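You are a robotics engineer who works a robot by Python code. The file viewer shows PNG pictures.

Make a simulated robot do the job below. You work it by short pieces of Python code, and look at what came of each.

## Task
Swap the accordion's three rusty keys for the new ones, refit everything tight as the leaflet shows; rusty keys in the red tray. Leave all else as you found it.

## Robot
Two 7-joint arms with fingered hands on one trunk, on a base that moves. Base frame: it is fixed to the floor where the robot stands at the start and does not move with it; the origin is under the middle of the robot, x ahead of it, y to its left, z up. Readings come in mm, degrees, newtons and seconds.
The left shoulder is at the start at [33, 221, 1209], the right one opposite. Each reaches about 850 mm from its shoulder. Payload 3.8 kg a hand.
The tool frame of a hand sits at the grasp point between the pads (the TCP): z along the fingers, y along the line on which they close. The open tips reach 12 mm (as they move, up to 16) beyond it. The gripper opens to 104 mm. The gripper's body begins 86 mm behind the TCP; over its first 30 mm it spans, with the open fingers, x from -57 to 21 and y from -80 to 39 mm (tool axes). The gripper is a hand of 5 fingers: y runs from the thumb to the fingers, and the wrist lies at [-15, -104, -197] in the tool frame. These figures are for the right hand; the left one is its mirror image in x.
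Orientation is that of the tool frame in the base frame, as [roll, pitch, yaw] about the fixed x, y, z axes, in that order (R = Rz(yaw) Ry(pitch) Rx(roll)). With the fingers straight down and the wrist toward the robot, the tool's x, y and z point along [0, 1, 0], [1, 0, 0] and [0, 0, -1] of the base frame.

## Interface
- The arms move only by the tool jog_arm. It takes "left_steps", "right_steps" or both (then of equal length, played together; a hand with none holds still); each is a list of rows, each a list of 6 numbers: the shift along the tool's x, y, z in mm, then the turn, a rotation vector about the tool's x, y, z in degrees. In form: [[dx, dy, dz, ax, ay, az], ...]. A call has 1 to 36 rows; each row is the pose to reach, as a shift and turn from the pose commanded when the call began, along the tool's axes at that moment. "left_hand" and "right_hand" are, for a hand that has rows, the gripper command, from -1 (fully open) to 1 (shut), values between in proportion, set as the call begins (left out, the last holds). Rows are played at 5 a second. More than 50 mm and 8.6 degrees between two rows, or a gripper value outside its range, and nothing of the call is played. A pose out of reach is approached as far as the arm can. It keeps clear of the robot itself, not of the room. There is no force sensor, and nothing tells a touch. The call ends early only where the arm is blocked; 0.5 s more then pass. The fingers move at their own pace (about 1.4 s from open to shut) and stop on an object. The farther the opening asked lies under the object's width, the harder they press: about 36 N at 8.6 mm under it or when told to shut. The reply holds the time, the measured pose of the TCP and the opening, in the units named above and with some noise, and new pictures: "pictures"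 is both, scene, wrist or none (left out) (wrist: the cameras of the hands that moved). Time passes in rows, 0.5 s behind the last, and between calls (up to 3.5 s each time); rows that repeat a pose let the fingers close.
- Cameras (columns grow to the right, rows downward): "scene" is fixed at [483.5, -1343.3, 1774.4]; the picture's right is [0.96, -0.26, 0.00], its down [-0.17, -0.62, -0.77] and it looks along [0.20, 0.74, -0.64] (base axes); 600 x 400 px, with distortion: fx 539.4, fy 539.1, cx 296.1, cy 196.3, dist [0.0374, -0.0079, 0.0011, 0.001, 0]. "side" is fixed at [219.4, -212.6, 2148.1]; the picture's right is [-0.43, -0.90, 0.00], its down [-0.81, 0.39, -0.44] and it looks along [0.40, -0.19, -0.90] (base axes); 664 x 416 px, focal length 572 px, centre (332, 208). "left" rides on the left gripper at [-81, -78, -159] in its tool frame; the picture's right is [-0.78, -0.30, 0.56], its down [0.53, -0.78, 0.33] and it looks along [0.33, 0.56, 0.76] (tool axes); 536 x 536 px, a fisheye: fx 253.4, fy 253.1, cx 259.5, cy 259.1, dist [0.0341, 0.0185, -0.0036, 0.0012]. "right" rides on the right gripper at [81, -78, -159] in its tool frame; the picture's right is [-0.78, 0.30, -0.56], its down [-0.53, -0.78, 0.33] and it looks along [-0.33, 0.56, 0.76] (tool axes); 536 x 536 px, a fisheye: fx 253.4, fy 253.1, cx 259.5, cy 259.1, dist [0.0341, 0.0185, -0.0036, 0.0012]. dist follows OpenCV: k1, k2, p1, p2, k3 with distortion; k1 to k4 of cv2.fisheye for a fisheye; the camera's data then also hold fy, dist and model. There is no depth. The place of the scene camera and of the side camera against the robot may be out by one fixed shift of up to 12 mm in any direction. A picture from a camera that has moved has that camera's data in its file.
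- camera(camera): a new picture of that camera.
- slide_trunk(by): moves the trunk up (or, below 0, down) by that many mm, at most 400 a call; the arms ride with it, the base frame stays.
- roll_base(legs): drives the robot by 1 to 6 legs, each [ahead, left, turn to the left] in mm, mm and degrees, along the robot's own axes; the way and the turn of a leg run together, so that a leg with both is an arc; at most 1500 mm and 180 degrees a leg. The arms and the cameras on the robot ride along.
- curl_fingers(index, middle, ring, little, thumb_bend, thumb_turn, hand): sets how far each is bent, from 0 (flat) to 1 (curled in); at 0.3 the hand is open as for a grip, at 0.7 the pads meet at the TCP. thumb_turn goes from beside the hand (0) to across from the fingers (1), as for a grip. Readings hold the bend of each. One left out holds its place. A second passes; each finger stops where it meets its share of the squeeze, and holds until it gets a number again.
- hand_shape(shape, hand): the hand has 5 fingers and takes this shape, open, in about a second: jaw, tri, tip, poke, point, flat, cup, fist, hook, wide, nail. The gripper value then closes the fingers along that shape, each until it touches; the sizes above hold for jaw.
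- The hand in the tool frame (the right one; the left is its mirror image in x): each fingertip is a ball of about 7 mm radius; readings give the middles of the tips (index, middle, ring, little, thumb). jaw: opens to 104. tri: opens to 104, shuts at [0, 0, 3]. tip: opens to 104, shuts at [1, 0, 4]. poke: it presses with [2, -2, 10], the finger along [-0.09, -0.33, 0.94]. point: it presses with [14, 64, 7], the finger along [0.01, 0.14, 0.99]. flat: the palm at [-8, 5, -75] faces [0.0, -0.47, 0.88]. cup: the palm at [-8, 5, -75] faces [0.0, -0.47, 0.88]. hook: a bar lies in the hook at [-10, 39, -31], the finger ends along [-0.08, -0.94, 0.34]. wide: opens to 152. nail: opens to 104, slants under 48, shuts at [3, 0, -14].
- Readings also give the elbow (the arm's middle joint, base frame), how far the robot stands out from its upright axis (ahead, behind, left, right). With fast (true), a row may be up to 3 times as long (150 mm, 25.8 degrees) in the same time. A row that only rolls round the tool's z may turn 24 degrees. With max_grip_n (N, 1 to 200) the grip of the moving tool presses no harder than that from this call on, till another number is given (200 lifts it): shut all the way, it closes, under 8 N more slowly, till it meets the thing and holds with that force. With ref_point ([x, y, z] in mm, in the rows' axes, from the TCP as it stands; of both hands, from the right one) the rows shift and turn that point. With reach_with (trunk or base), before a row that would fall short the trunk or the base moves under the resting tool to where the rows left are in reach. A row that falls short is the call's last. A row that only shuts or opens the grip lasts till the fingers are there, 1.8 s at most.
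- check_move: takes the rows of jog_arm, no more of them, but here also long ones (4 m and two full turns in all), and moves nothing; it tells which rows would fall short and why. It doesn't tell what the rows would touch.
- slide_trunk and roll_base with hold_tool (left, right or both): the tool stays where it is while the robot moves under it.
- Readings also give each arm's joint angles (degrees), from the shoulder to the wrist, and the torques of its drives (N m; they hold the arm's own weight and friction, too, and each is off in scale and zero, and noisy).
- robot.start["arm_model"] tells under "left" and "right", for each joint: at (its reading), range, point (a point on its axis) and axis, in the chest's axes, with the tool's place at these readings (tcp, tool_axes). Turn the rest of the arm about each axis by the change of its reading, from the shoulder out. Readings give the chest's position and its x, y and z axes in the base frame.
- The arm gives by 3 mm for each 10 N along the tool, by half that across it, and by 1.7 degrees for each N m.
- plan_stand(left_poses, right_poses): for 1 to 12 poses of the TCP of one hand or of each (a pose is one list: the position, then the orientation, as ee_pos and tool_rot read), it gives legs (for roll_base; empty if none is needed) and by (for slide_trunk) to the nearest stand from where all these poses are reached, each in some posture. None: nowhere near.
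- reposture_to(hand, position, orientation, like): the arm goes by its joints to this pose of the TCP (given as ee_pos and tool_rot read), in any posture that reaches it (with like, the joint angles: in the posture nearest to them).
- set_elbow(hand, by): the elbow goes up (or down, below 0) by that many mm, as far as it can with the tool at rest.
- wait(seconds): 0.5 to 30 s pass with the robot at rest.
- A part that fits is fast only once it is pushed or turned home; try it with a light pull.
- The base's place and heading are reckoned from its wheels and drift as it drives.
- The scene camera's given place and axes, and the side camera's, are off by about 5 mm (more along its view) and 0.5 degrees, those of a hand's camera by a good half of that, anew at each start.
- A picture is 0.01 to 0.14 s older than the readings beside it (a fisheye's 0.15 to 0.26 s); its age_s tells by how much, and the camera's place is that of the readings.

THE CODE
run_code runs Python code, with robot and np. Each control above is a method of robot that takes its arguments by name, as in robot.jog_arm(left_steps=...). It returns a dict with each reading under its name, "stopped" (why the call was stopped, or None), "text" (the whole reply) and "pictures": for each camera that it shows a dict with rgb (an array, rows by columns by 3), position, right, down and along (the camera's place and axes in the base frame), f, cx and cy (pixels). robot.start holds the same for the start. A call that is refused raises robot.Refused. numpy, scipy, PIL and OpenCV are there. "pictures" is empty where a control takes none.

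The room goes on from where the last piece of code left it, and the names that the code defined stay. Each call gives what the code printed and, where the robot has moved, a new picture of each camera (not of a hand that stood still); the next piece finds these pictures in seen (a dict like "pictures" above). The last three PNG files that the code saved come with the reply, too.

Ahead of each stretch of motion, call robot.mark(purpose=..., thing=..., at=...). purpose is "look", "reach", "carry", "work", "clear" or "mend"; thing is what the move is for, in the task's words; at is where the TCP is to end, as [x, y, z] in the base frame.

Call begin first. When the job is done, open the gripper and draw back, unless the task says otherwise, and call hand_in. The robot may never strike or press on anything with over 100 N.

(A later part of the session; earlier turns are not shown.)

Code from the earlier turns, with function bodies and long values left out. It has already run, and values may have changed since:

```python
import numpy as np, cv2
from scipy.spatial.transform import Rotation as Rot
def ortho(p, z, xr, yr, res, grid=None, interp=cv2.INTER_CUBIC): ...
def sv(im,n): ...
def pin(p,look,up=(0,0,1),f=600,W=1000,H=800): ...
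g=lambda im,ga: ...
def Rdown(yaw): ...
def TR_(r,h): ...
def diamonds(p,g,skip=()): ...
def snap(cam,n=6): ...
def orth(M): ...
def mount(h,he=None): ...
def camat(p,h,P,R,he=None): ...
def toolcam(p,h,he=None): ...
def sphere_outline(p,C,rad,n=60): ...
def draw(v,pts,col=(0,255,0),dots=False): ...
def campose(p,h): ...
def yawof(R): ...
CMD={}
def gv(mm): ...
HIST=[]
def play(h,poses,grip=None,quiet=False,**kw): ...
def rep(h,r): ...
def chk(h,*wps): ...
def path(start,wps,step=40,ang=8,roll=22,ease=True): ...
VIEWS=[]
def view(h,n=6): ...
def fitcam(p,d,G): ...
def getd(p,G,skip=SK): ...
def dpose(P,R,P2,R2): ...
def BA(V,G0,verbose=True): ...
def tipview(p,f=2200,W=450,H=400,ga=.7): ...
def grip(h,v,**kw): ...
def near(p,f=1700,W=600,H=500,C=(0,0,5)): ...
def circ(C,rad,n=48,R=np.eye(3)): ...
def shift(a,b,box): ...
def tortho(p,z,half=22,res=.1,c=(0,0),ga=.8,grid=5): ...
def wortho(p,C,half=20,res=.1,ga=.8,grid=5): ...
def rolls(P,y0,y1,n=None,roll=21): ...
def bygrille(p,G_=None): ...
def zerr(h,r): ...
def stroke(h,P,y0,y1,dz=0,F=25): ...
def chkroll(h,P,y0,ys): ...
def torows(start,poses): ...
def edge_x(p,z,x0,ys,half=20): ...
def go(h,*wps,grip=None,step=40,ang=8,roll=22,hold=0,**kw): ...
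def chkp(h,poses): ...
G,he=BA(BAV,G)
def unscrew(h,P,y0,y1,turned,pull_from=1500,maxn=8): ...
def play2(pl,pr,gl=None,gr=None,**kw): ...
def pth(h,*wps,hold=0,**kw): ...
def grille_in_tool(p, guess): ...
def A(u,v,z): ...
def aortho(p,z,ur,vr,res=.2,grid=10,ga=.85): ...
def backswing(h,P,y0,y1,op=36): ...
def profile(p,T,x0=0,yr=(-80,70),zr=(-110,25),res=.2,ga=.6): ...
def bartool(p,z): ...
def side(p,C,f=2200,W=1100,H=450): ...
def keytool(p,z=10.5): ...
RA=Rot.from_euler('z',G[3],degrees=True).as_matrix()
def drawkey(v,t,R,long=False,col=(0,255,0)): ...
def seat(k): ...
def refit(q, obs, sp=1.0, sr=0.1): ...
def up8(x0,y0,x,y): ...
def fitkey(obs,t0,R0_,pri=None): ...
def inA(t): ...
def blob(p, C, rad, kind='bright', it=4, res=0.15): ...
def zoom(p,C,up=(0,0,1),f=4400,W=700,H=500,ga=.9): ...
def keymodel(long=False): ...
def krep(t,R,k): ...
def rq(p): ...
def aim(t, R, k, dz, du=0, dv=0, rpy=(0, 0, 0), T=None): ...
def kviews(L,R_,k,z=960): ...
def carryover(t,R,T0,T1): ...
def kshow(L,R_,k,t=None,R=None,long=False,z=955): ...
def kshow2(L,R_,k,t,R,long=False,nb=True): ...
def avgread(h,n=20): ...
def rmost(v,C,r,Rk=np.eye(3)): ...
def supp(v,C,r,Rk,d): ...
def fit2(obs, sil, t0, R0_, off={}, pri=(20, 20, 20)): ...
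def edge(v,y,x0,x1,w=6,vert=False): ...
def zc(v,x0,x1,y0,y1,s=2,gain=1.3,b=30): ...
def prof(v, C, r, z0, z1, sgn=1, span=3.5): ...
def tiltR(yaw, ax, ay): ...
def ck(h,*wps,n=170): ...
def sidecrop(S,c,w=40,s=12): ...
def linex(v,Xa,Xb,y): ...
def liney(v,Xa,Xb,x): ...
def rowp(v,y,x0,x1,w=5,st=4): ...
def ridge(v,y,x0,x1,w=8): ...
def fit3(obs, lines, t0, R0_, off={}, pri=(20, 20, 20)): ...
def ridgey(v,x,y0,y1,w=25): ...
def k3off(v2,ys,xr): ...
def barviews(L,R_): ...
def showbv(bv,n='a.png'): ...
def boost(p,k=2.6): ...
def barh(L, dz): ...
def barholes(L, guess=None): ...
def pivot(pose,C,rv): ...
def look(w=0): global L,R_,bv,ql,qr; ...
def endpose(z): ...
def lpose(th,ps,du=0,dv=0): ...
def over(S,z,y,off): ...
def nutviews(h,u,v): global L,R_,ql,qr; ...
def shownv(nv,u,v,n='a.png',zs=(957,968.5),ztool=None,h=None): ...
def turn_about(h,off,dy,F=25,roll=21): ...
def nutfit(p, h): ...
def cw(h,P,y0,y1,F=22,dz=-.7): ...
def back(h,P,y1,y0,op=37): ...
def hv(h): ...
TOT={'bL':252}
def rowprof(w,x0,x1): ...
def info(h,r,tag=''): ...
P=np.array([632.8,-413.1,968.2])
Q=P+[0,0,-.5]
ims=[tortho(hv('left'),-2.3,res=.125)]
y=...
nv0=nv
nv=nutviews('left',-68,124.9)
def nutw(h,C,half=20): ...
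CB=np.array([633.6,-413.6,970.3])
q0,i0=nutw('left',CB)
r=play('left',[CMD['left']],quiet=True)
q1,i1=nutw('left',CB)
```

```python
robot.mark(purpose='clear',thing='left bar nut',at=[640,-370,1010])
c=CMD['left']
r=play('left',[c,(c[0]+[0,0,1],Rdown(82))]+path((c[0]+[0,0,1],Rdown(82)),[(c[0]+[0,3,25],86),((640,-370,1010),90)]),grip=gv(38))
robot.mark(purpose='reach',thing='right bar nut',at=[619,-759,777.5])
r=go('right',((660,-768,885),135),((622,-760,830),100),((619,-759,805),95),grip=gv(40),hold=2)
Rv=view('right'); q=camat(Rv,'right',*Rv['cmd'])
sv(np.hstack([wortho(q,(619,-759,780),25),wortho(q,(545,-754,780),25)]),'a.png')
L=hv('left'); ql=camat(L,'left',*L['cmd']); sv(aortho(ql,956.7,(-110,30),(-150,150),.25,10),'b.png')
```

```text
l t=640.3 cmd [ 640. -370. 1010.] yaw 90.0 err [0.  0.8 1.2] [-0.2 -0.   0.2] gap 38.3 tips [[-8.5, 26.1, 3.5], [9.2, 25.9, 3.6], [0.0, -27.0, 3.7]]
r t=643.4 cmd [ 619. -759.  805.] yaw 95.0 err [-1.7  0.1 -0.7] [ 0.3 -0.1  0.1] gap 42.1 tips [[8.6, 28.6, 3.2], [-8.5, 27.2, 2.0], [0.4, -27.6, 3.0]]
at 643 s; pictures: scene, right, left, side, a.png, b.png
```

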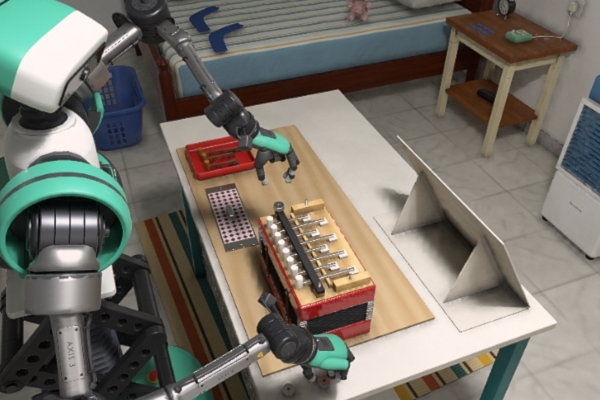

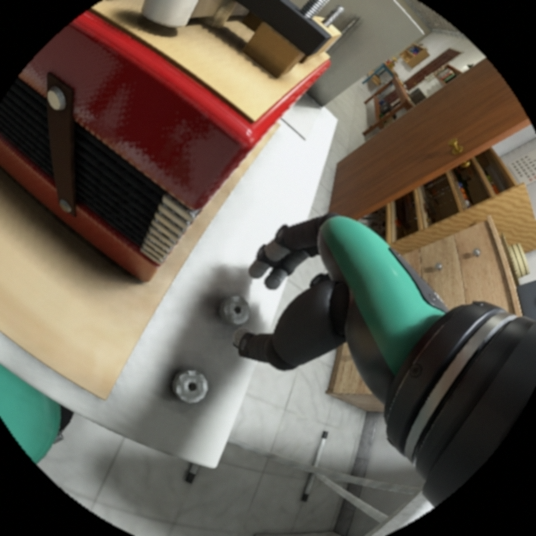

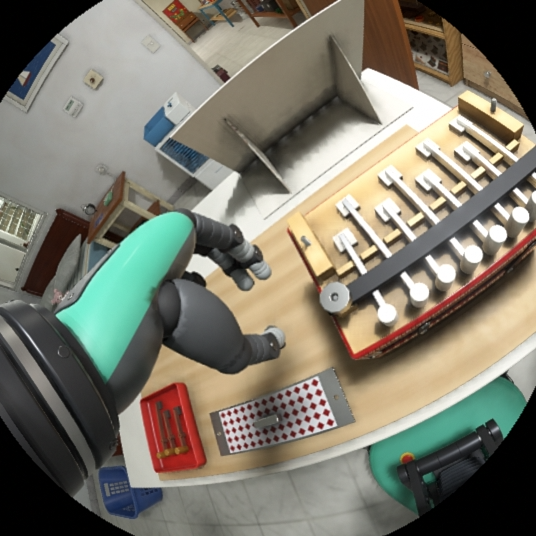

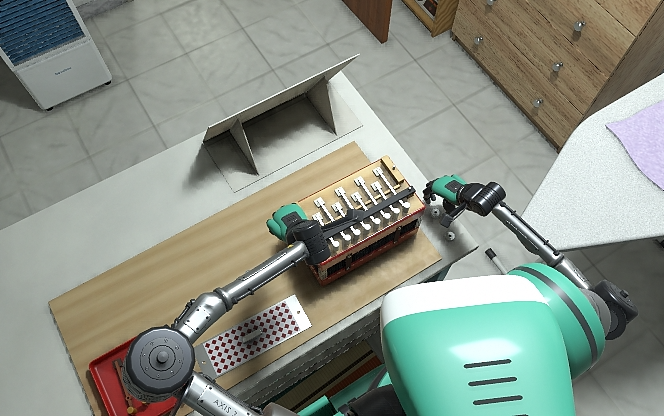

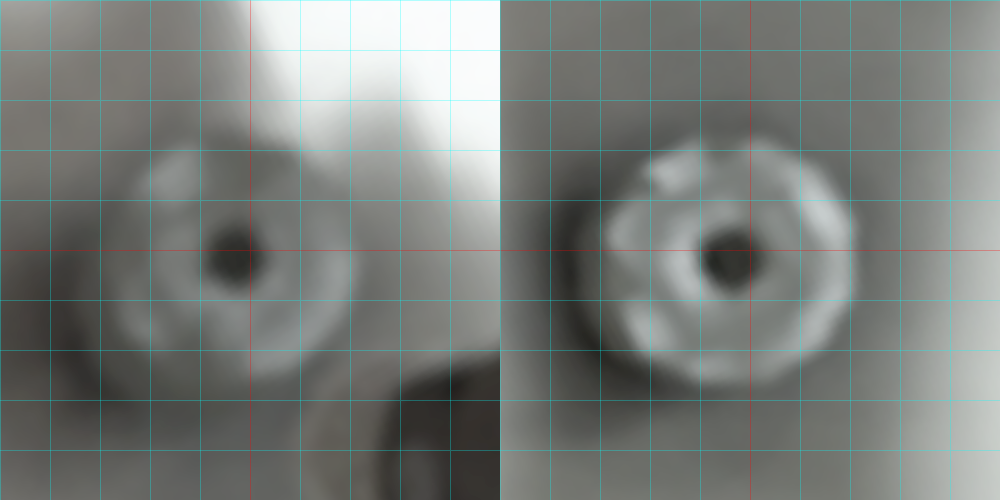

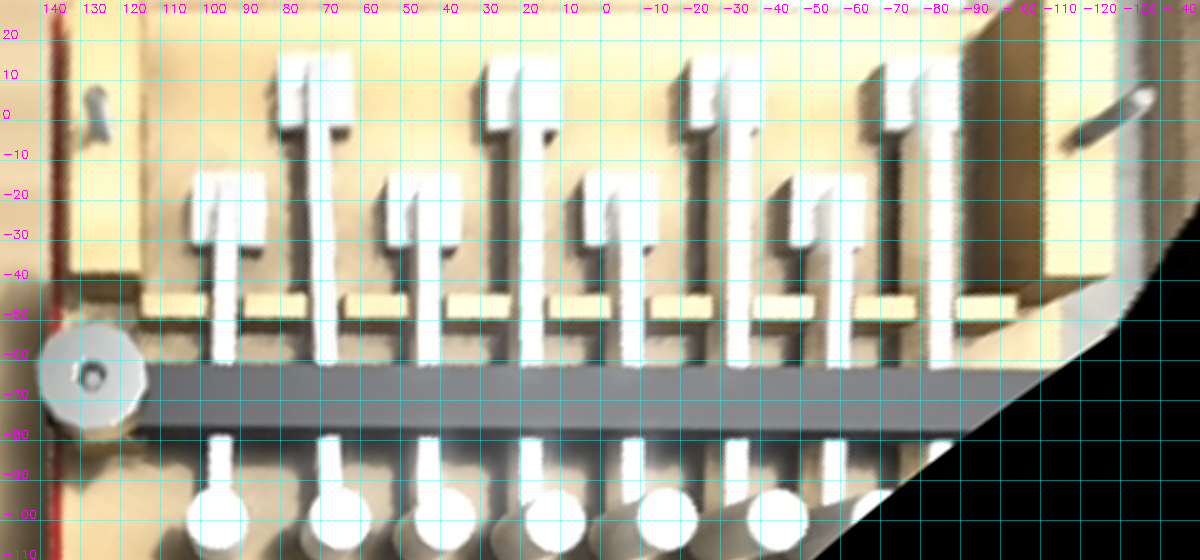

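```python
P=np.array([618.3,-757.8,777.6])
r=go('right',((618.4,-758,790),95),(P,95,6))
r=play('right',[CMD['right']]*2,grip=1,max_grip_n=20)
robot.mark(purpose='carry',thing='right bar nut',at=[639.7,-663.3,973])
r=go('right',(P+[0,0,14],95,8))
Rv=view('right'); sv(tortho(Rv,-2.3),'a.png')
ck('right',((622,-762,900),130),((630,-735,1000),190),((639.7,-663.3,1000),240),((639.7,-663.3,975),248))
```

```text
r t=644.8 cmd [ 618.3 -757.8  777.6] yaw 95.0 err [-1.  -0.9  1.6] [ 0.3 -0.1  0.2] gap 42.1 tips [[8.6, 28.6, 3.2], [-8.5, 27.2, 2.0], [0.4, -27.6, 3.0]]
r t=646.5 cmd [ 618.3 -757.8  777.6] yaw 95.0 err [-1.  -0.9  1.5] [ 0.3 -0.1  0.2] gap 22.2 tips [[8.1, 15.7, 2.6], [-9.3, 16.6, 3.4], [0.3, -16.5, 1.8]]
r t=647.6 cmd [ 618.3 -757.8  791.6] yaw 95.0 err [ 0.4 -0.6  0.4] [ 0.3 -0.1  0.2] gap 2.6 tips [[8.8, 10.2, 4.2], [-8.7, 7.9, 4.1], [0.4, -8.5, 3.4]]
every row is in reach
at 648 s; pictures: scene, right, side, a.png
```

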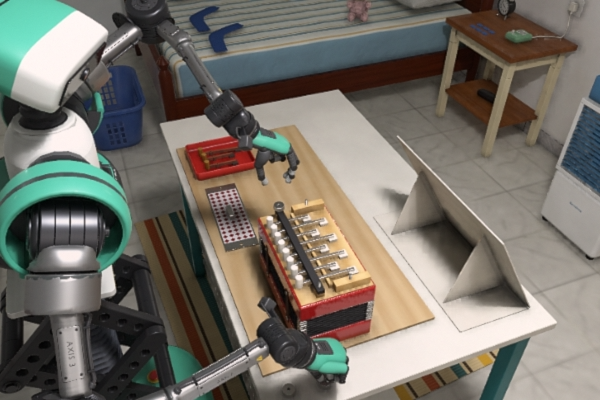

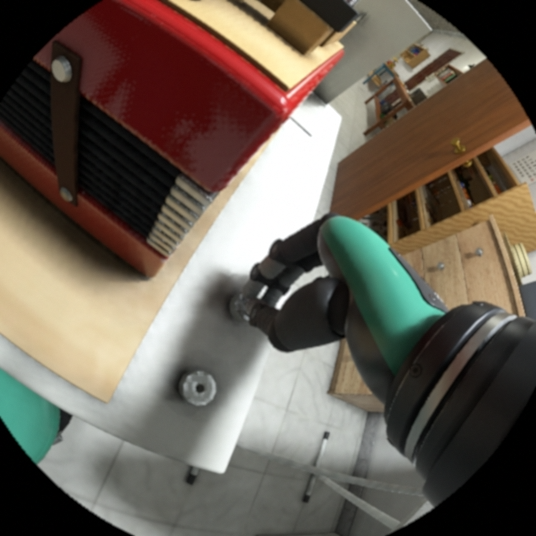

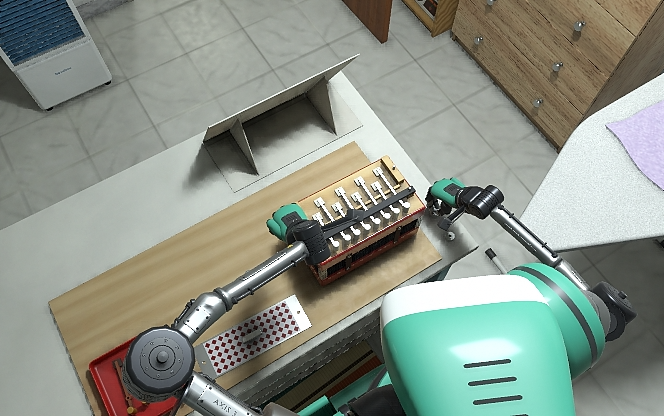

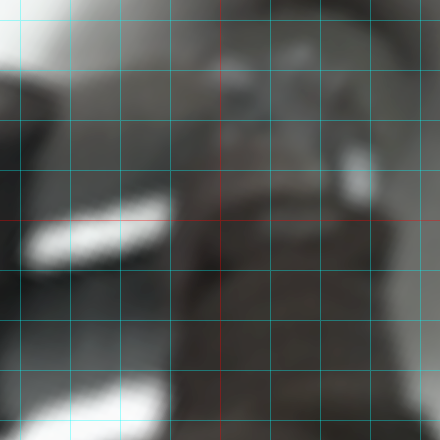

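```python
robot.mark(purpose='mend',thing='right bar nut, grip slipped',at=[618.3,-757.8,775.5])
r=play('right',[CMD['right']]*3,grip=gv(40))
Rv2=view('right'); q2=camat(Rv2,'right',*Rv2['cmd'])
sv(np.hstack([wortho(q2,(619,-759,780),25),wortho(q2,(545,-754,780),25)]),'a.png')
S=snap('scene',8); sv(zc(S,270,370,330,400,8,1.5,10),'b.png')
for i,(h,c,rr) in enumerate(HIST):
    if h=='right' and c[0][2]<800: 
        print(i,'%.0f'%rr['clock'],c[0].round(1),'%.0f'%yawof(c[1]),(TR_(rr,h)[0]-c[0]).round(1),rr['right_finger_gap'],rr['right_joint torques'][:4],np.array(rr[h+'_fingertips'])[[0,1,4]].tolist())
```

```text
r t=649.0 cmd [ 618.3 -757.8  791.6] yaw 95.0 err [ 0.5 -0.5  0.4] [ 0.3 -0.1  0.2] gap 38.8 tips [[7.9, 26.7, 3.9], [-9.3, 27.3, 4.1], [-0.5, -28.2, 3.7]]
42 201 [ 545. -752.  779.] 95 [-0.7  0.3 -1.4] 15.9 [4.63, 1.02, 5.1, 1.37] [[9.1, 12.1, 2.7], [-7.5, 14.8, 4.0], [0.9, -15.8, 1.8]]
43 203 [ 545. -752.  779.] 95 [-0.7  0.3 -1. ] 42.2 [4.41, 1.06, 5.31, 1.45] [[7.7, 27.3, 4.2], [-7.8, 27.8, 4.0], [0.7, -29.4, 2.5]]
80 344 [ 620. -757.  777.] 95 [ 0.3 -1.4  0.3] 12.1 [7.89, 0.22, 5.95, 0.32] [[10.5, 10.3, 3.3], [-8.8, 14.6, 4.3], [0.8, -15.5, 3.1]]
81 345 [ 620. -757.  777.] 95 [ 0.3 -1.4  0.4] 42.1 [7.3, 0.47, 6.18, 0.17] [[8.6, 28.6, 3.2], [-8.5, 27.2, 2.0], [0.4, -27.6, 3.0]]
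218 645 [ 618.3 -757.8  777.6] 95 [-1.  -0.9  1.6] 42.1 [5.36, 6.89, 4.87, 4.8] [[8.6, 28.6, 3.2], [-8.5, 27.2, 2.0], [0.4, -27.6, 3.0]]
219 646 [ 618.3 -757.8  777.6] 95 [-1.  -0.9  1.5] 22.2 [4.84, 6.86, 5.11, 4.65] [[8.1, 15.7, 2.6], [-9.3, 16.6, 3.4], [0.3, -16.5, 1.8]]
220 648 [ 618.3 -757.8  791.6] 95 [ 0.4 -0.6  0.4] 2.6 [5.2, 7.1, 5.07, 4.35] [[8.8, 10.2, 4.2], [-8.7, 7.9, 4.1], [0.4, -8.5, 3.4]]
221 649 [ 618.3 -757.8  791.6] 95 [ 0.5 -0.5  0.4] 38.8 [4.82, 7.29, 5.09, 4.83] [[7.9, 26.7, 3.9], [-9.3, 27.3, 4.1], [-0.5, -28.2, 3.7]]
at 649 s; pictures: scene, right, side, a.png, b.png
```

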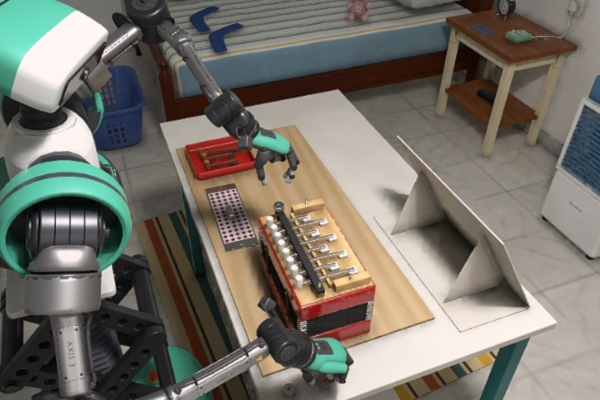

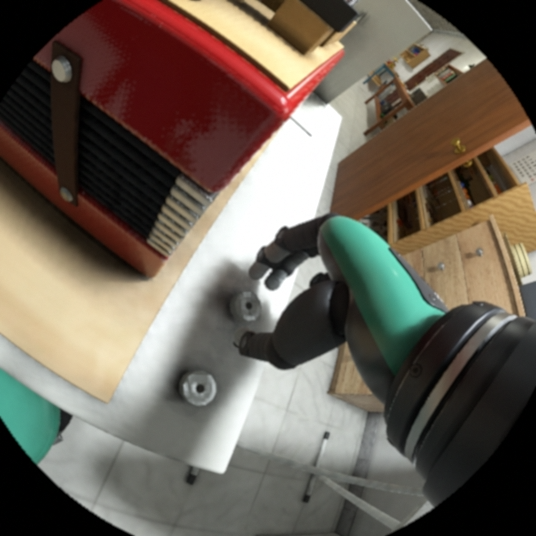

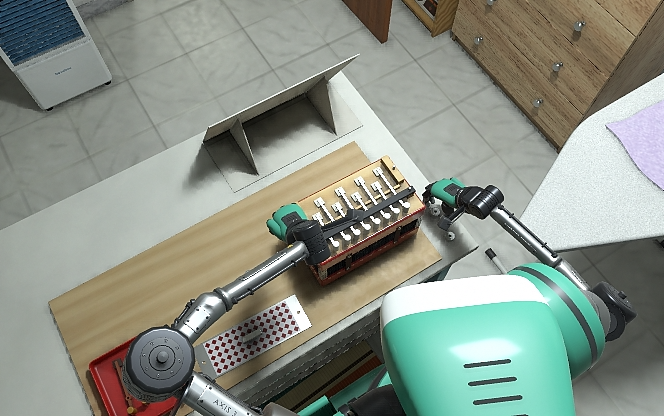

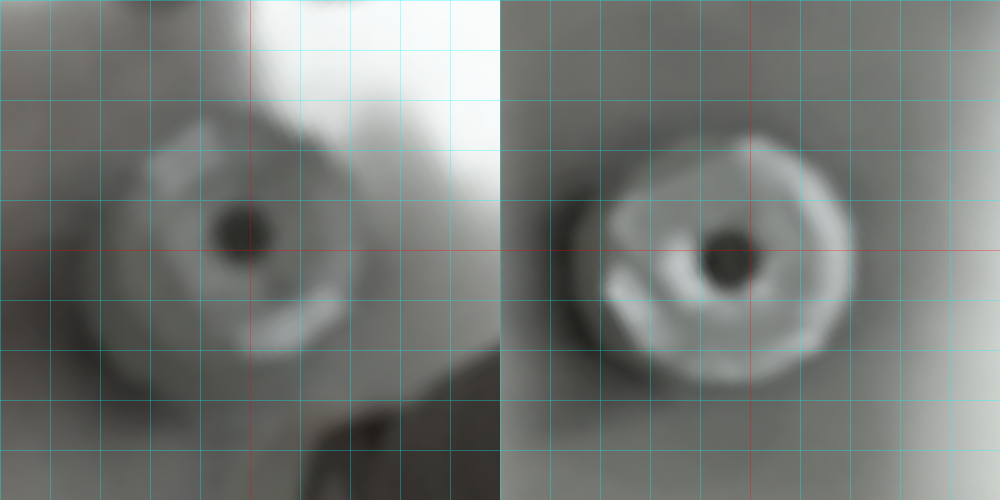

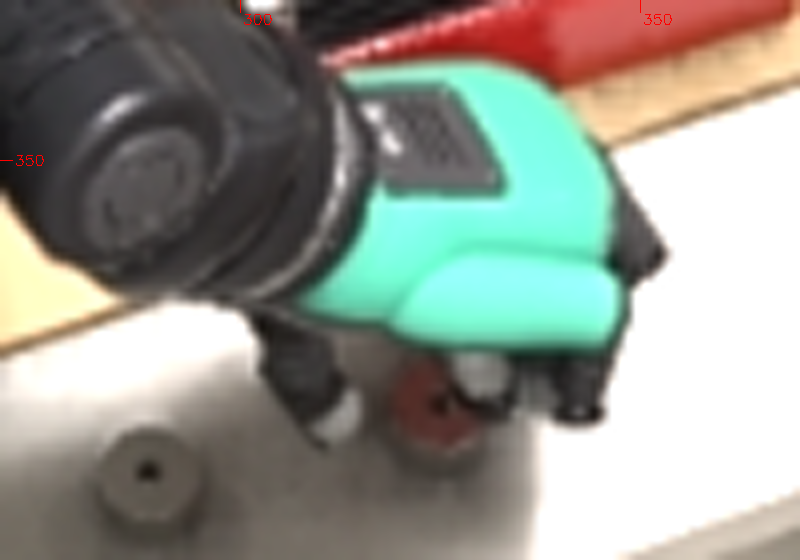

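```python
P=np.array([621.2,-758.9,774.9])
r=go('right',((621,-758.8,784),95),(P,95,5))
r=play('right',[CMD['right']]*3,grip=1,max_grip_n=20)
robot.mark(purpose='carry',thing='right bar nut',at=[639.7,-663.3,973])
r=go('right',(P+[0,0,14],95,7))
Rv=view('right'); sv(tortho(Rv,-3),'a.png')
```

```text
r t=650.0 cmd [ 621.2 -758.9  774.9] yaw 95.0 err [-1.  -0.2  0.2] [ 0.3 -0.1  0.2] gap 38.8 tips [[7.9, 26.7, 3.9], [-9.3, 27.3, 4.1], [-0.5, -28.2, 3.7]]
r t=651.7 cmd [ 621.2 -758.9  774.9] yaw 95.0 err [-1.1 -0.2  0.2] [ 0.3 -0.1  0.2] gap 16.4 tips [[8.4, 13.6, 4.7], [-9.7, 15.5, 4.0], [1.0, -17.4, 3.1]]
r t=652.7 cmd [ 621.2 -758.9  788.9] yaw 95.0 err [-0.2 -1.7 -1.6] [ 0.3 -0.1  0.2] gap 16.4 tips [[8.3, 13.8, 4.2], [-9.7, 15.5, 4.0], [0.7, -16.6, 2.3]]
at 653 s; pictures: scene, right, side, a.png
```

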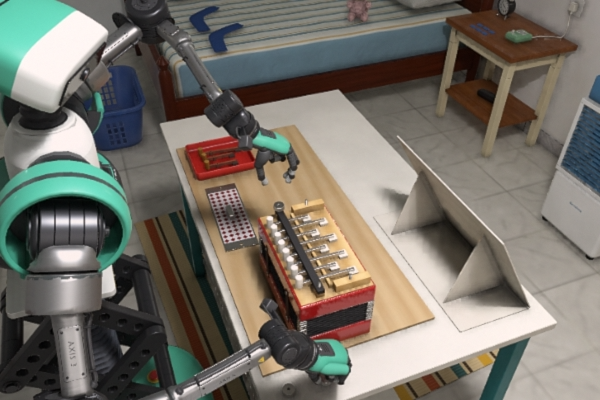

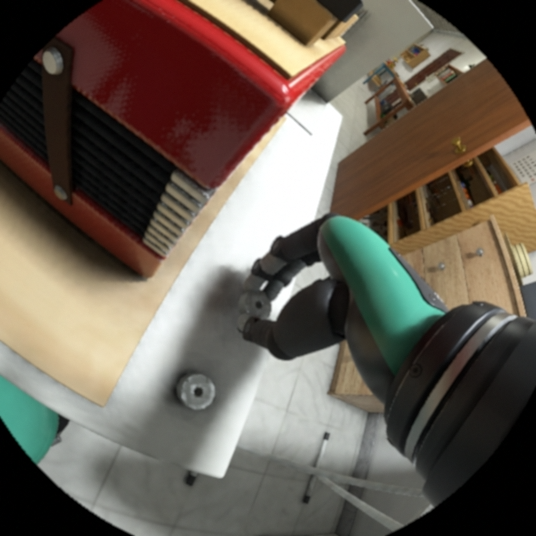

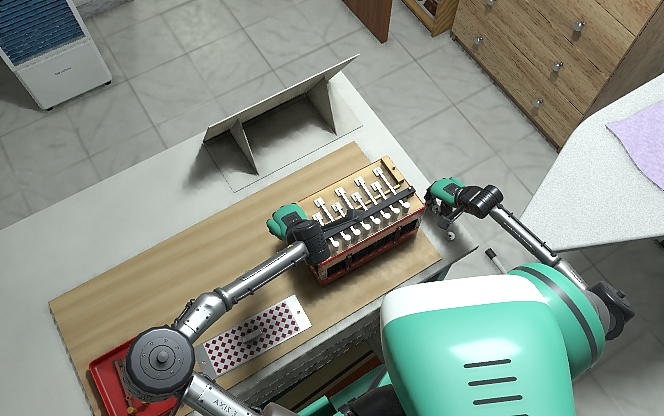

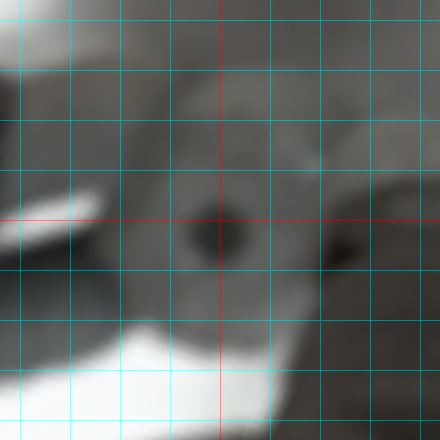

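```python
OFF=np.array([-1.3,.2,0]); SR=np.array([639.7,-663.3,0])
r=go('right',((622,-762,900),135),((630,-738,1000),190),((638,-675,1000),235),(over(SR,990,246,OFF),246),(over(SR,982,246,OFF),246,5),hold=2)
Rv=view('right'); q=camat(Rv,'right',*Rv['cmd'])
a=aortho(q,956.7,(-95,15),(-150,-85),.12,5); b=aortho(q,985,(-95,15),(-150,-85),.12,5)
sv(np.hstack([a,b]),'a.png')
w=pin(q,A(-68,-124.9,968),f=2200,W=600,H=600); w['rgb']=g(w['rgb'],.75).copy(); shownv([w],-68,-124.9,'b.png')
```

```text
r t=657.6 cmd [ 639.4 -664.6  982. ] yaw -114.0 err [-0.4 -0.1  0.5] [-0.   0.2 -0.4] gap 15.4 tips [[8.6, 13.0, 3.3], [-9.7, 15.5, 4.0], [-0.5, -15.6, 3.2]]
at 658 s; pictures: scene, right, side, a.png, b.png
```

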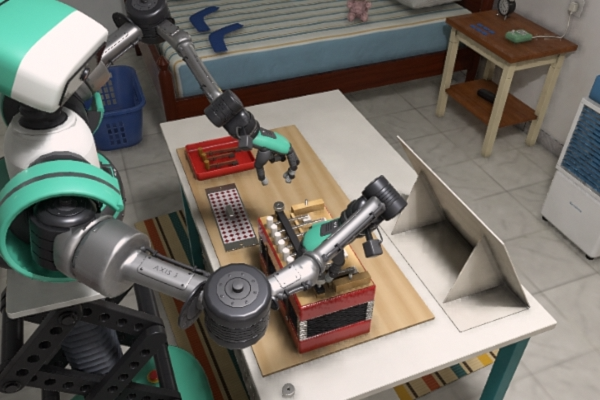

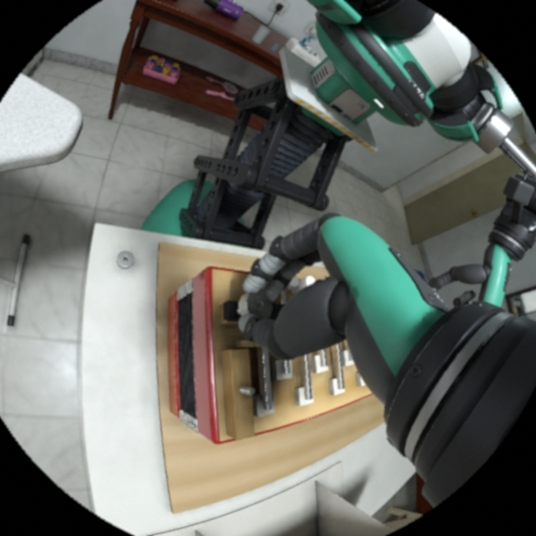

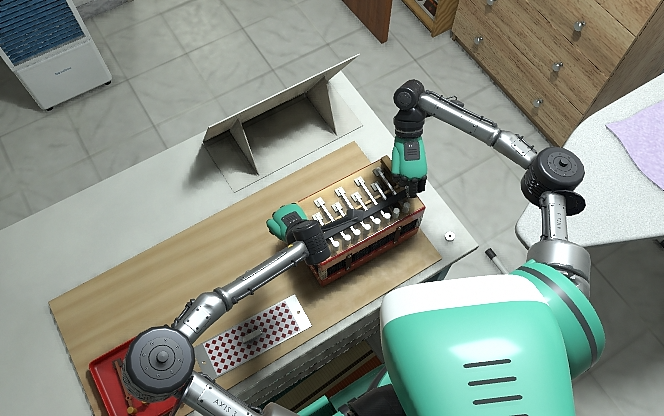

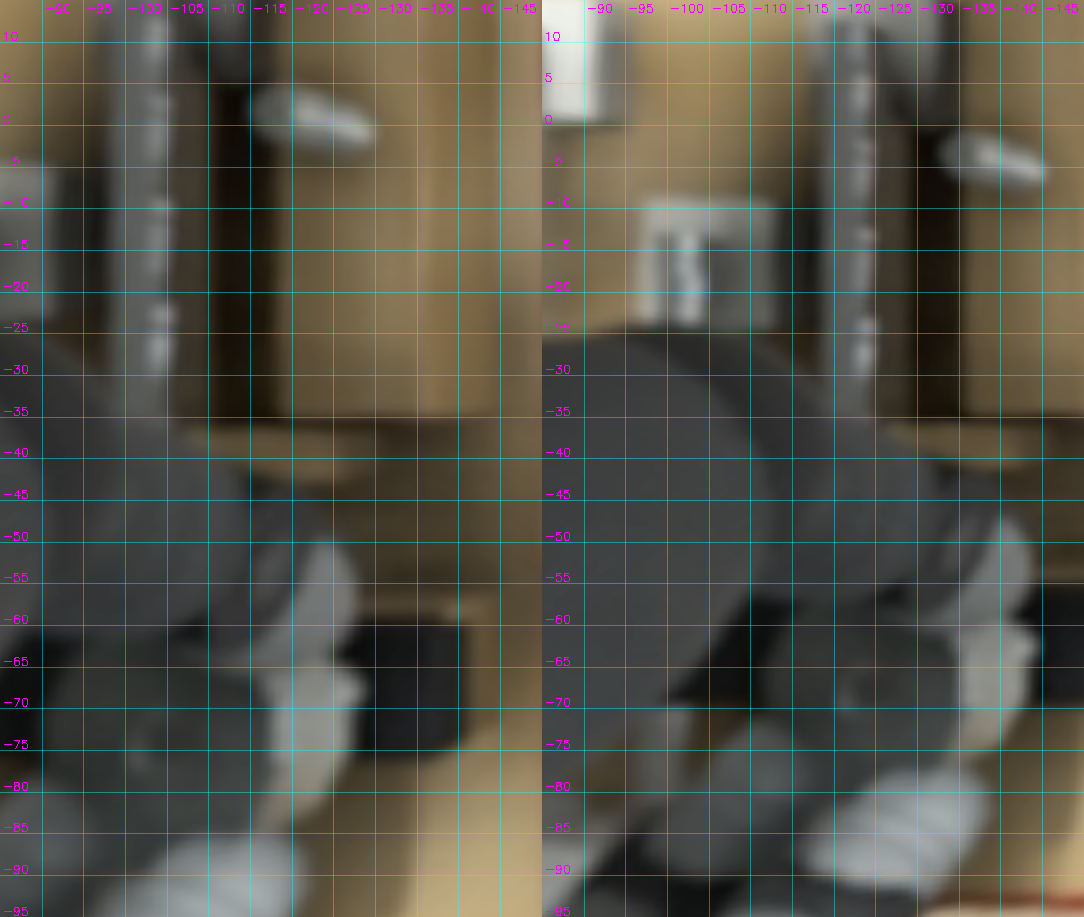

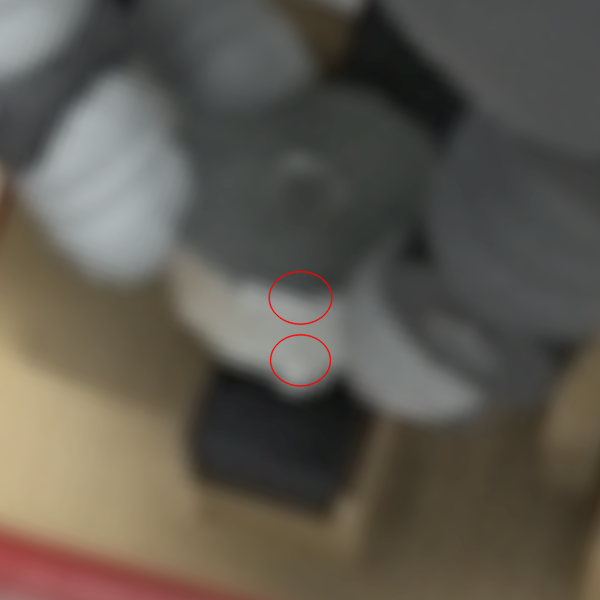

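```python
c=CMD['right']; P=c[0]+RA@[-.3,-.9,0]
r=go('right',(P+[0,0,-1],246),(P+[0,0,-7],246,2),hold=2); info('right',r)
Rv2=view('right'); q=camat(Rv2,'right',*Rv2['cmd'])
sv(np.hstack([tortho(Rv,-3,ga=.6),tortho(Rv2,-3,ga=.6)]),'a.png')
w=pin(q,A(-68,-124.9,968),f=2200,W=600,H=600); w['rgb']=g(w['rgb'],.75).copy(); shownv([w],-68,-124.9,'b.png')
```

```text
r t=659.0 cmd [ 639.1 -665.5  975. ] yaw -114.0 err [-0.2 -0.1 -0.8] [-0.   0.2 -0.4] gap 15.6 tips [[8.6, 13.0, 3.3], [-9.8, 15.6, 3.0], [-0.5, -15.6, 3.2]]
 t 659.0 yaw -114 err [-0.6 -0.2 -0.1] rot [-0.   0.2 -0.4] gap 15.6 tq [0.6, -0.45, -0.02] tips [[8.6, 13.0, 3.3], [-9.8, 15.6, 3.0], [-0.5, -15.6, 3.2]]
at 659 s; pictures: scene, right, side, a.png, b.png
```

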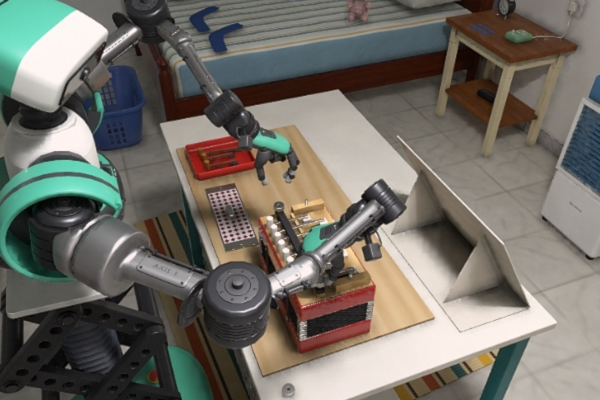

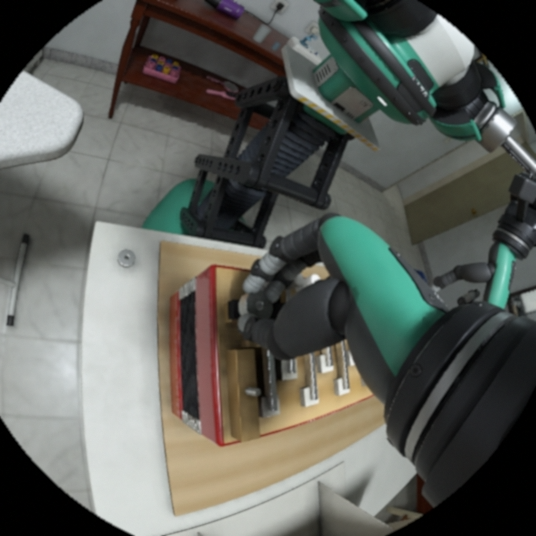

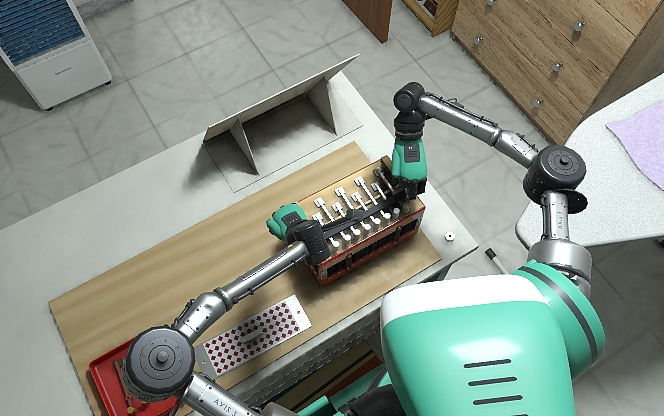

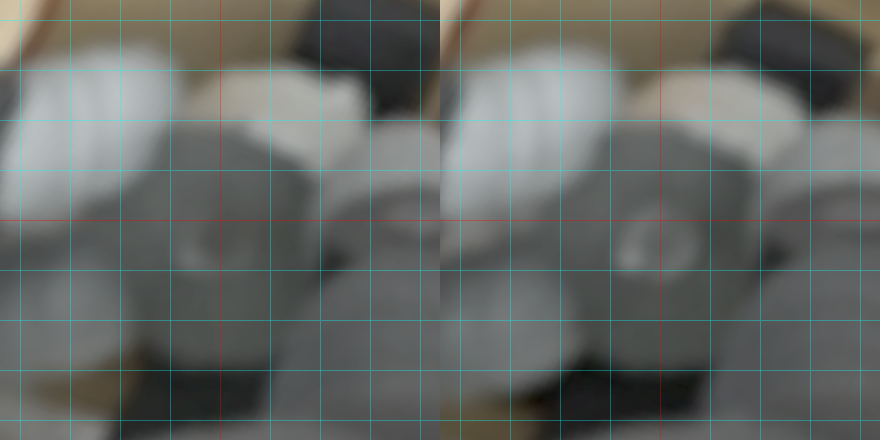

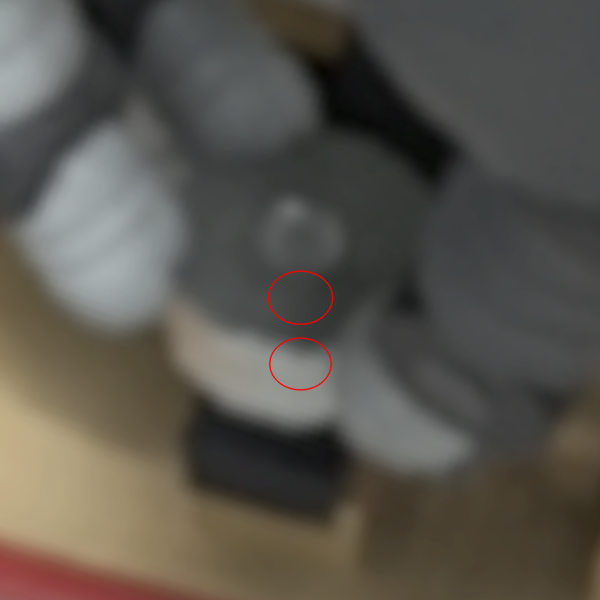

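```python
robot.mark(purpose='work',thing='right bar nut',at=[639.7,-663.3,967.5])
c=CMD['right']; P=np.r_[c[0][:2],970.2]
r=go('right',(P,246,2.5)); info('right',r)
r=turn_about('right',np.array([-2.0,.2,0]),-256,F=22); info('right',r); TOT['bR']=256
ims=[tortho(hv('right'),-3,res=.125,ga=.6)]
for k in range(4):
    P=np.array([639.7,-663.3,970.4-.7*k])
    r=back('right',P,-10,250)
    r=cw('right',P,250,-10); b=hv('right'); info('right',r,'cw'); TOT['bR']+=260
    ims.append(tortho(b,P[2]-.7-973,res=.125,ga=.6))
    if r['stopped']: break
while len(ims)<6: ims.append(ims[0]*0)
sv(np.vstack([np.hstack(ims[:3]),np.hstack(ims[3:])]),'a.png'); print(TOT)
```

```text
r t=659.8 cmd [ 639.1 -665.5  970.2] yaw -114.0 err [-0.8 -0.8  1.1] [ 0.1  0.2 -0.4] gap 16.0 tips [[8.6, 13.0, 3.3], [-9.8, 15.6, 3.0], [-0.5, -15.6, 3.2]]
 t 659.8 yaw -114 err [-0.9 -0.2  1.6] rot [ 0.1  0.2 -0.4] gap 16.0 tq [0.38, -0.12, -0.15] tips [[8.6, 13.0, 3.3], [-9.8, 15.6, 3.0], [-0.5, -15.6, 3.2]]
r t=663.1 cmd [ 641.7 -663.7  970.2] yaw -10.0 err [0.3 0.2 0.8] [ 0.2  0.1 -0. ] gap 15.4 tips [[8.2, 12.4, 2.9], [-8.9, 15.8, 3.4], [-0.5, -15.6, 3.2]]
 t 663.1 yaw -10 err [ 1.1 -0.5  0.7] rot [ 0.2  0.1 -0. ] gap 15.4 tq [0.75, -0.72, -0.24] tips [[8.2, 12.4, 2.9], [-8.9, 15.8, 3.4], [-0.5, -15.6, 3.2]]
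cw t 672.0 yaw -10 err [-1.1 -0.2  0.1] rot [ 0.1 -0.   0.3] gap 15.9 tq [-0.53, -0.84, -0.07] tips [[9.0, 14.7, 3.2], [-9.2, 14.2, 2.8], [-0.6, -15.8, 2.6]]
cw t 680.8 yaw -10 err [-2.   0.1  0. ] rot [ 0.2 -0.1 -0.1] gap 16.2 tq [-0.62, -0.78, -0.02] tips [[8.4, 15.3, 4.5], [-8.8, 12.4, 3.5], [0.2, -17.4, 1.5]]
cw t 690.1 yaw -10 err [ 0.4 -0.5  0.1] rot [-0.2 -0.2 -0.3] gap 14.2 tq [0.29, -0.98, -0.16] tips [[9.0, 12.5, 3.6], [-8.3, 15.5, 4.0], [0.7, -16.6, 3.1]]
cw t 699.4 yaw -10 err [-0.7  0.3  0.2] rot [-0.  -0.1  0.1] gap 14.4 tq [-0.38, -0.6, -0.02] tips [[8.9, 14.6, 3.1], [-7.8, 15.4, 4.3], [-0.6, -15.8, 2.8]]
{'bL': 1547, 'bR': 1296}
at 699 s; pictures: scene, right, side, a.png
```

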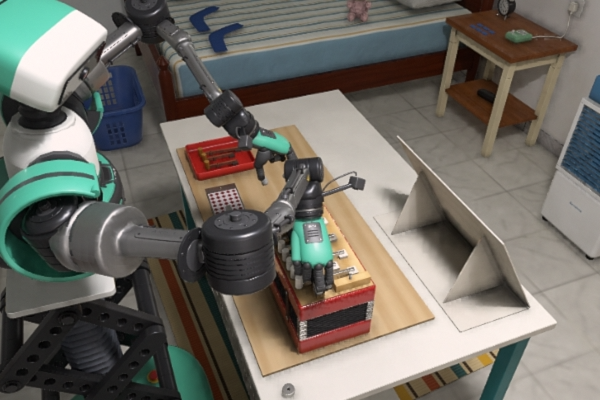

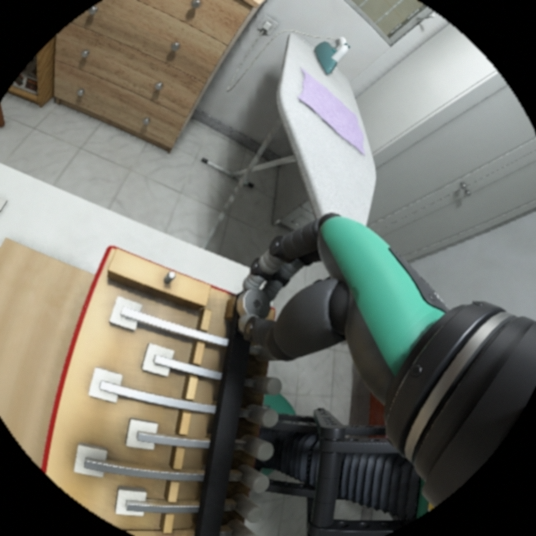

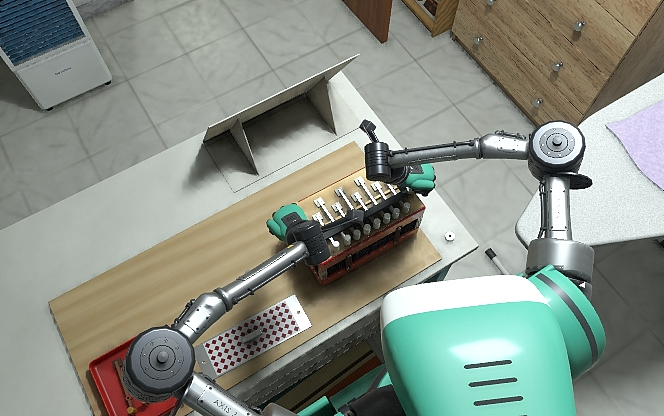

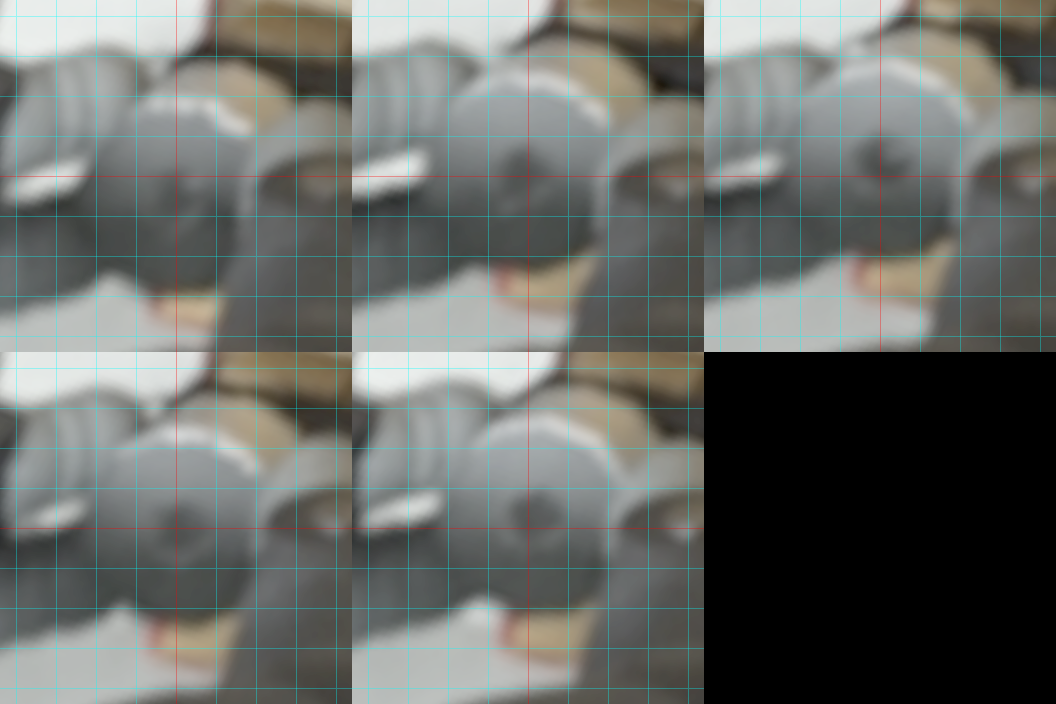

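```python
def dragged(h,r):
    t=np.array(r[h+'_fingertips']); s=1 if h=='right' else -1
    return t[4,0]*s, (t[0,1]-t[1,1])*-s
P=np.array([639.7,-663.3,967.7]); Q=P+[0,0,-.4]
r=back('right',P,-10,250); ims=[]
r=play('right',[CMD['right'],(Q,Rdown(250))]+rolls(Q,250,70),grip=1,max_grip_n=28,quiet=True); info('right',r); print(dragged('right',r)); ims.append(tortho(hv('right'),-2.3,res=.125)); TOT['bR']+=180
y=70
for y1 in (30,-10):
    if abs(dragged('right',r)[0])>4: break
    r=play('right',rolls(Q,y,y1),quiet=True); info('right',r); print(dragged('right',r)); ims.append(tortho(hv('right'),-2.3,res=.125)); TOT['bR']+=y-y1; y=y1
    if r['stopped']: break
sv(np.hstack(ims),'a.png'); print(TOT)
```

```text
t 707.7 yaw 70 err [-1.4 -0.1 -0.8] rot [0.4 0.1 0.1] gap 14.2 tq [-1.18, -0.04, -0.02] tips [[9.0, 13.9, 4.9], [-10.4, 12.9, 3.4], [0.8, -14.2, 1.3]]
(np.float64(0.8), np.float64(-1.0))
 t 708.8 yaw 30 err [ 0.4  2.2 -1.4] rot [ 0.3 -0.2  0.5] gap 14.1 tq [-0.49, -1.61, 0.01] tips [[11.8, 12.3, 3.2], [-9.3, 14.7, 3.2], [-2.5, -14.4, 2.2]]
(np.float64(-2.5), np.float64(2.3999999999999986))
 t 710.6 yaw -10 err [-3.6  1.1  0.3] rot [-0.   0.4  0.3] gap 12.1 tq [-2.32, -0.37, 0.36] tips [[14.9, 11.6, 3.2], [-11.6, 10.3, 1.8], [-1.6, -15.0, 2.8]]
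(np.float64(-1.6), np.float64(-1.299999999999999))
{'bL': 1547, 'bR': 1556}
at 711 s; pictures: scene, side, a.png
```

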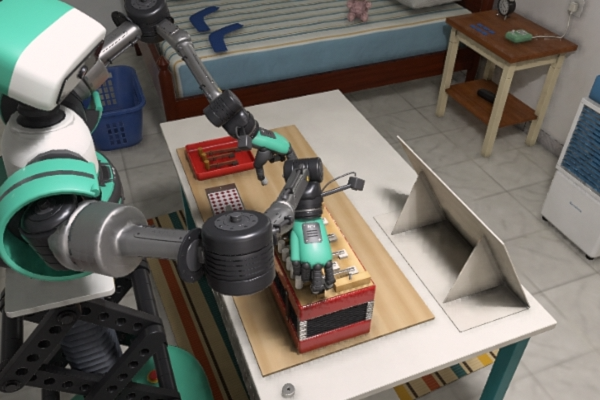

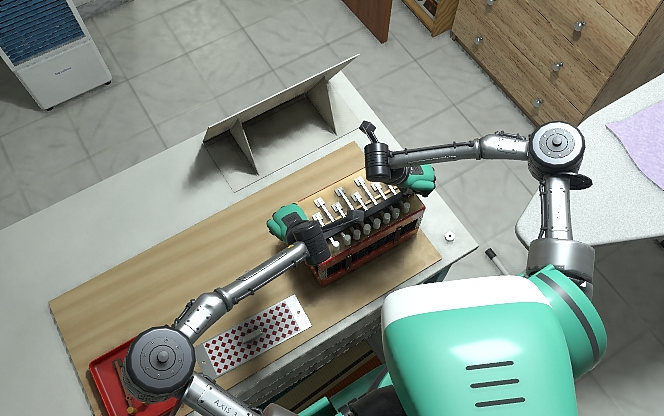

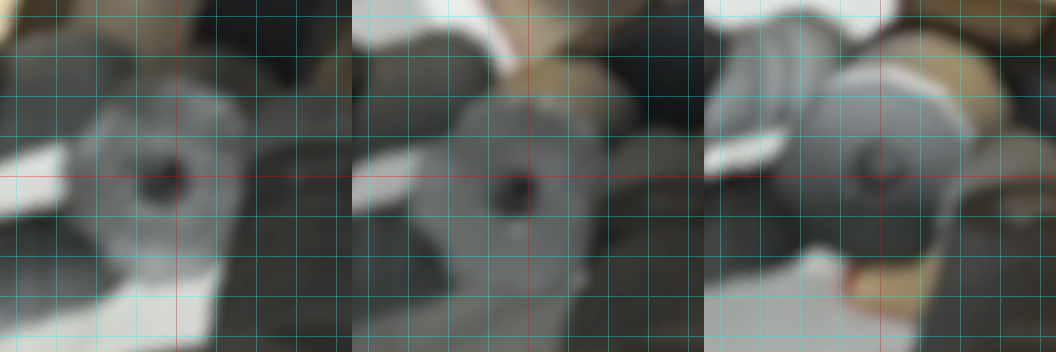

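```python
CB=np.array([639.7,-663.3,970.3])
r=back('right',Q,-10,40); r=play('right',[CMD['right']],quiet=True); info('right',r)
q0,i0=nutw('right',CB)
r=play('right',[CMD['right']]*2+rolls(Q,40,5,roll=10)+[(Q,Rdown(5))],grip=1,max_grip_n=35,quiet=True); info('right',r)
q1,i1=nutw('right',CB)
sv(np.hstack([i0,i1]),'a.png')
```

```text
t 714.2 yaw 40 err [-0.4 -0.2 -0.3] rot [-0.1 -0.1  0.1] gap 38.6 tq [-0.57, -0.45, -0.1] tips [[8.4, 24.8, 4.3], [-8.8, 26.2, 4.3], [-1.0, -27.3, 3.5]]
 t 717.3 yaw 5 err [-4.  -1.  -0.4] rot [-0.1 -0.   0.1] gap 11.1 tq [-1.31, -0.1, 0.2] tips [[13.2, 14.0, 4.3], [-6.2, 11.9, 2.9], [-2.7, -13.6, 2.1]]
at 717 s; pictures: scene, right, side, a.png
```

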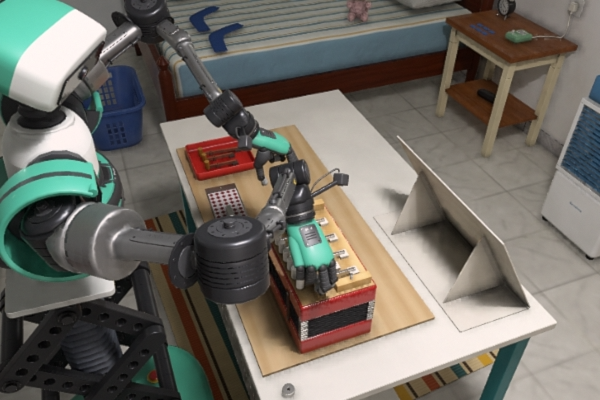

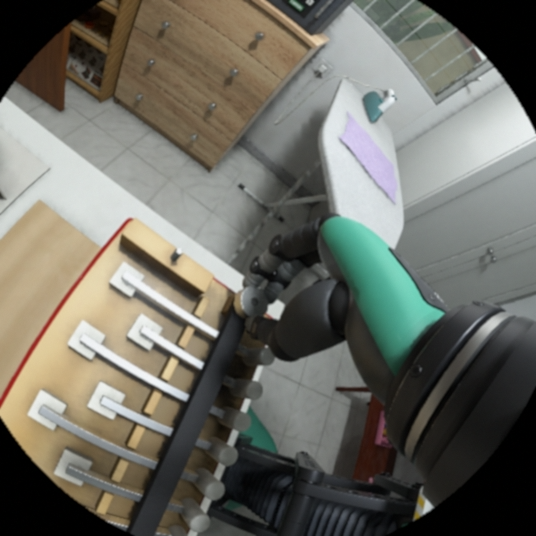

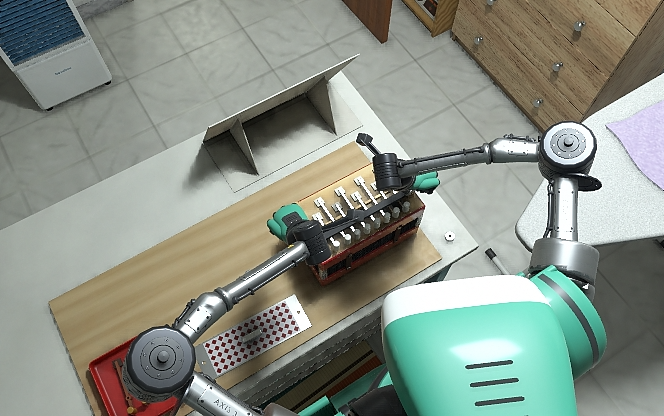

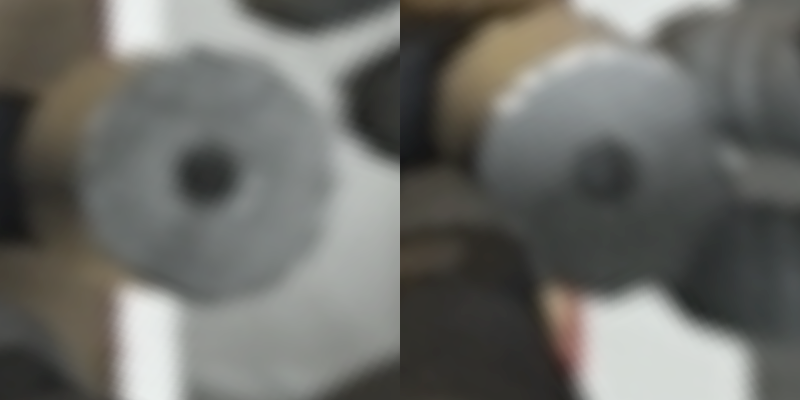

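```python
L=hv('left'); ql=camat(L,'left',*L['cmd'])
sv(np.hstack([g(ortho(ql,767,(500,1200),(-950,-150),1.2,50),.8),g(ortho(camat(VIEWS[-12],VIEWS[-12]['h'],*VIEWS[-12]['cmd']),767,(500,1200),(-950,-150),1.2,50),.8)]),'a.png')
ck('right',((645,-680,1005),30),((720,-760,1000),120),((793,-765,940),180))
print(G)
```

```text
right hand would fall short: row 3 (row 3: the arm is stretched; short by 4.0 mm and 2.0 degrees; the last pose is in reach with the trunk moved by -50.0 mm; with reach_w
[ 704.66 -536.81  957.13    1.4    16.89   16.76]
at 717 s; pictures: scene, side, a.png
```

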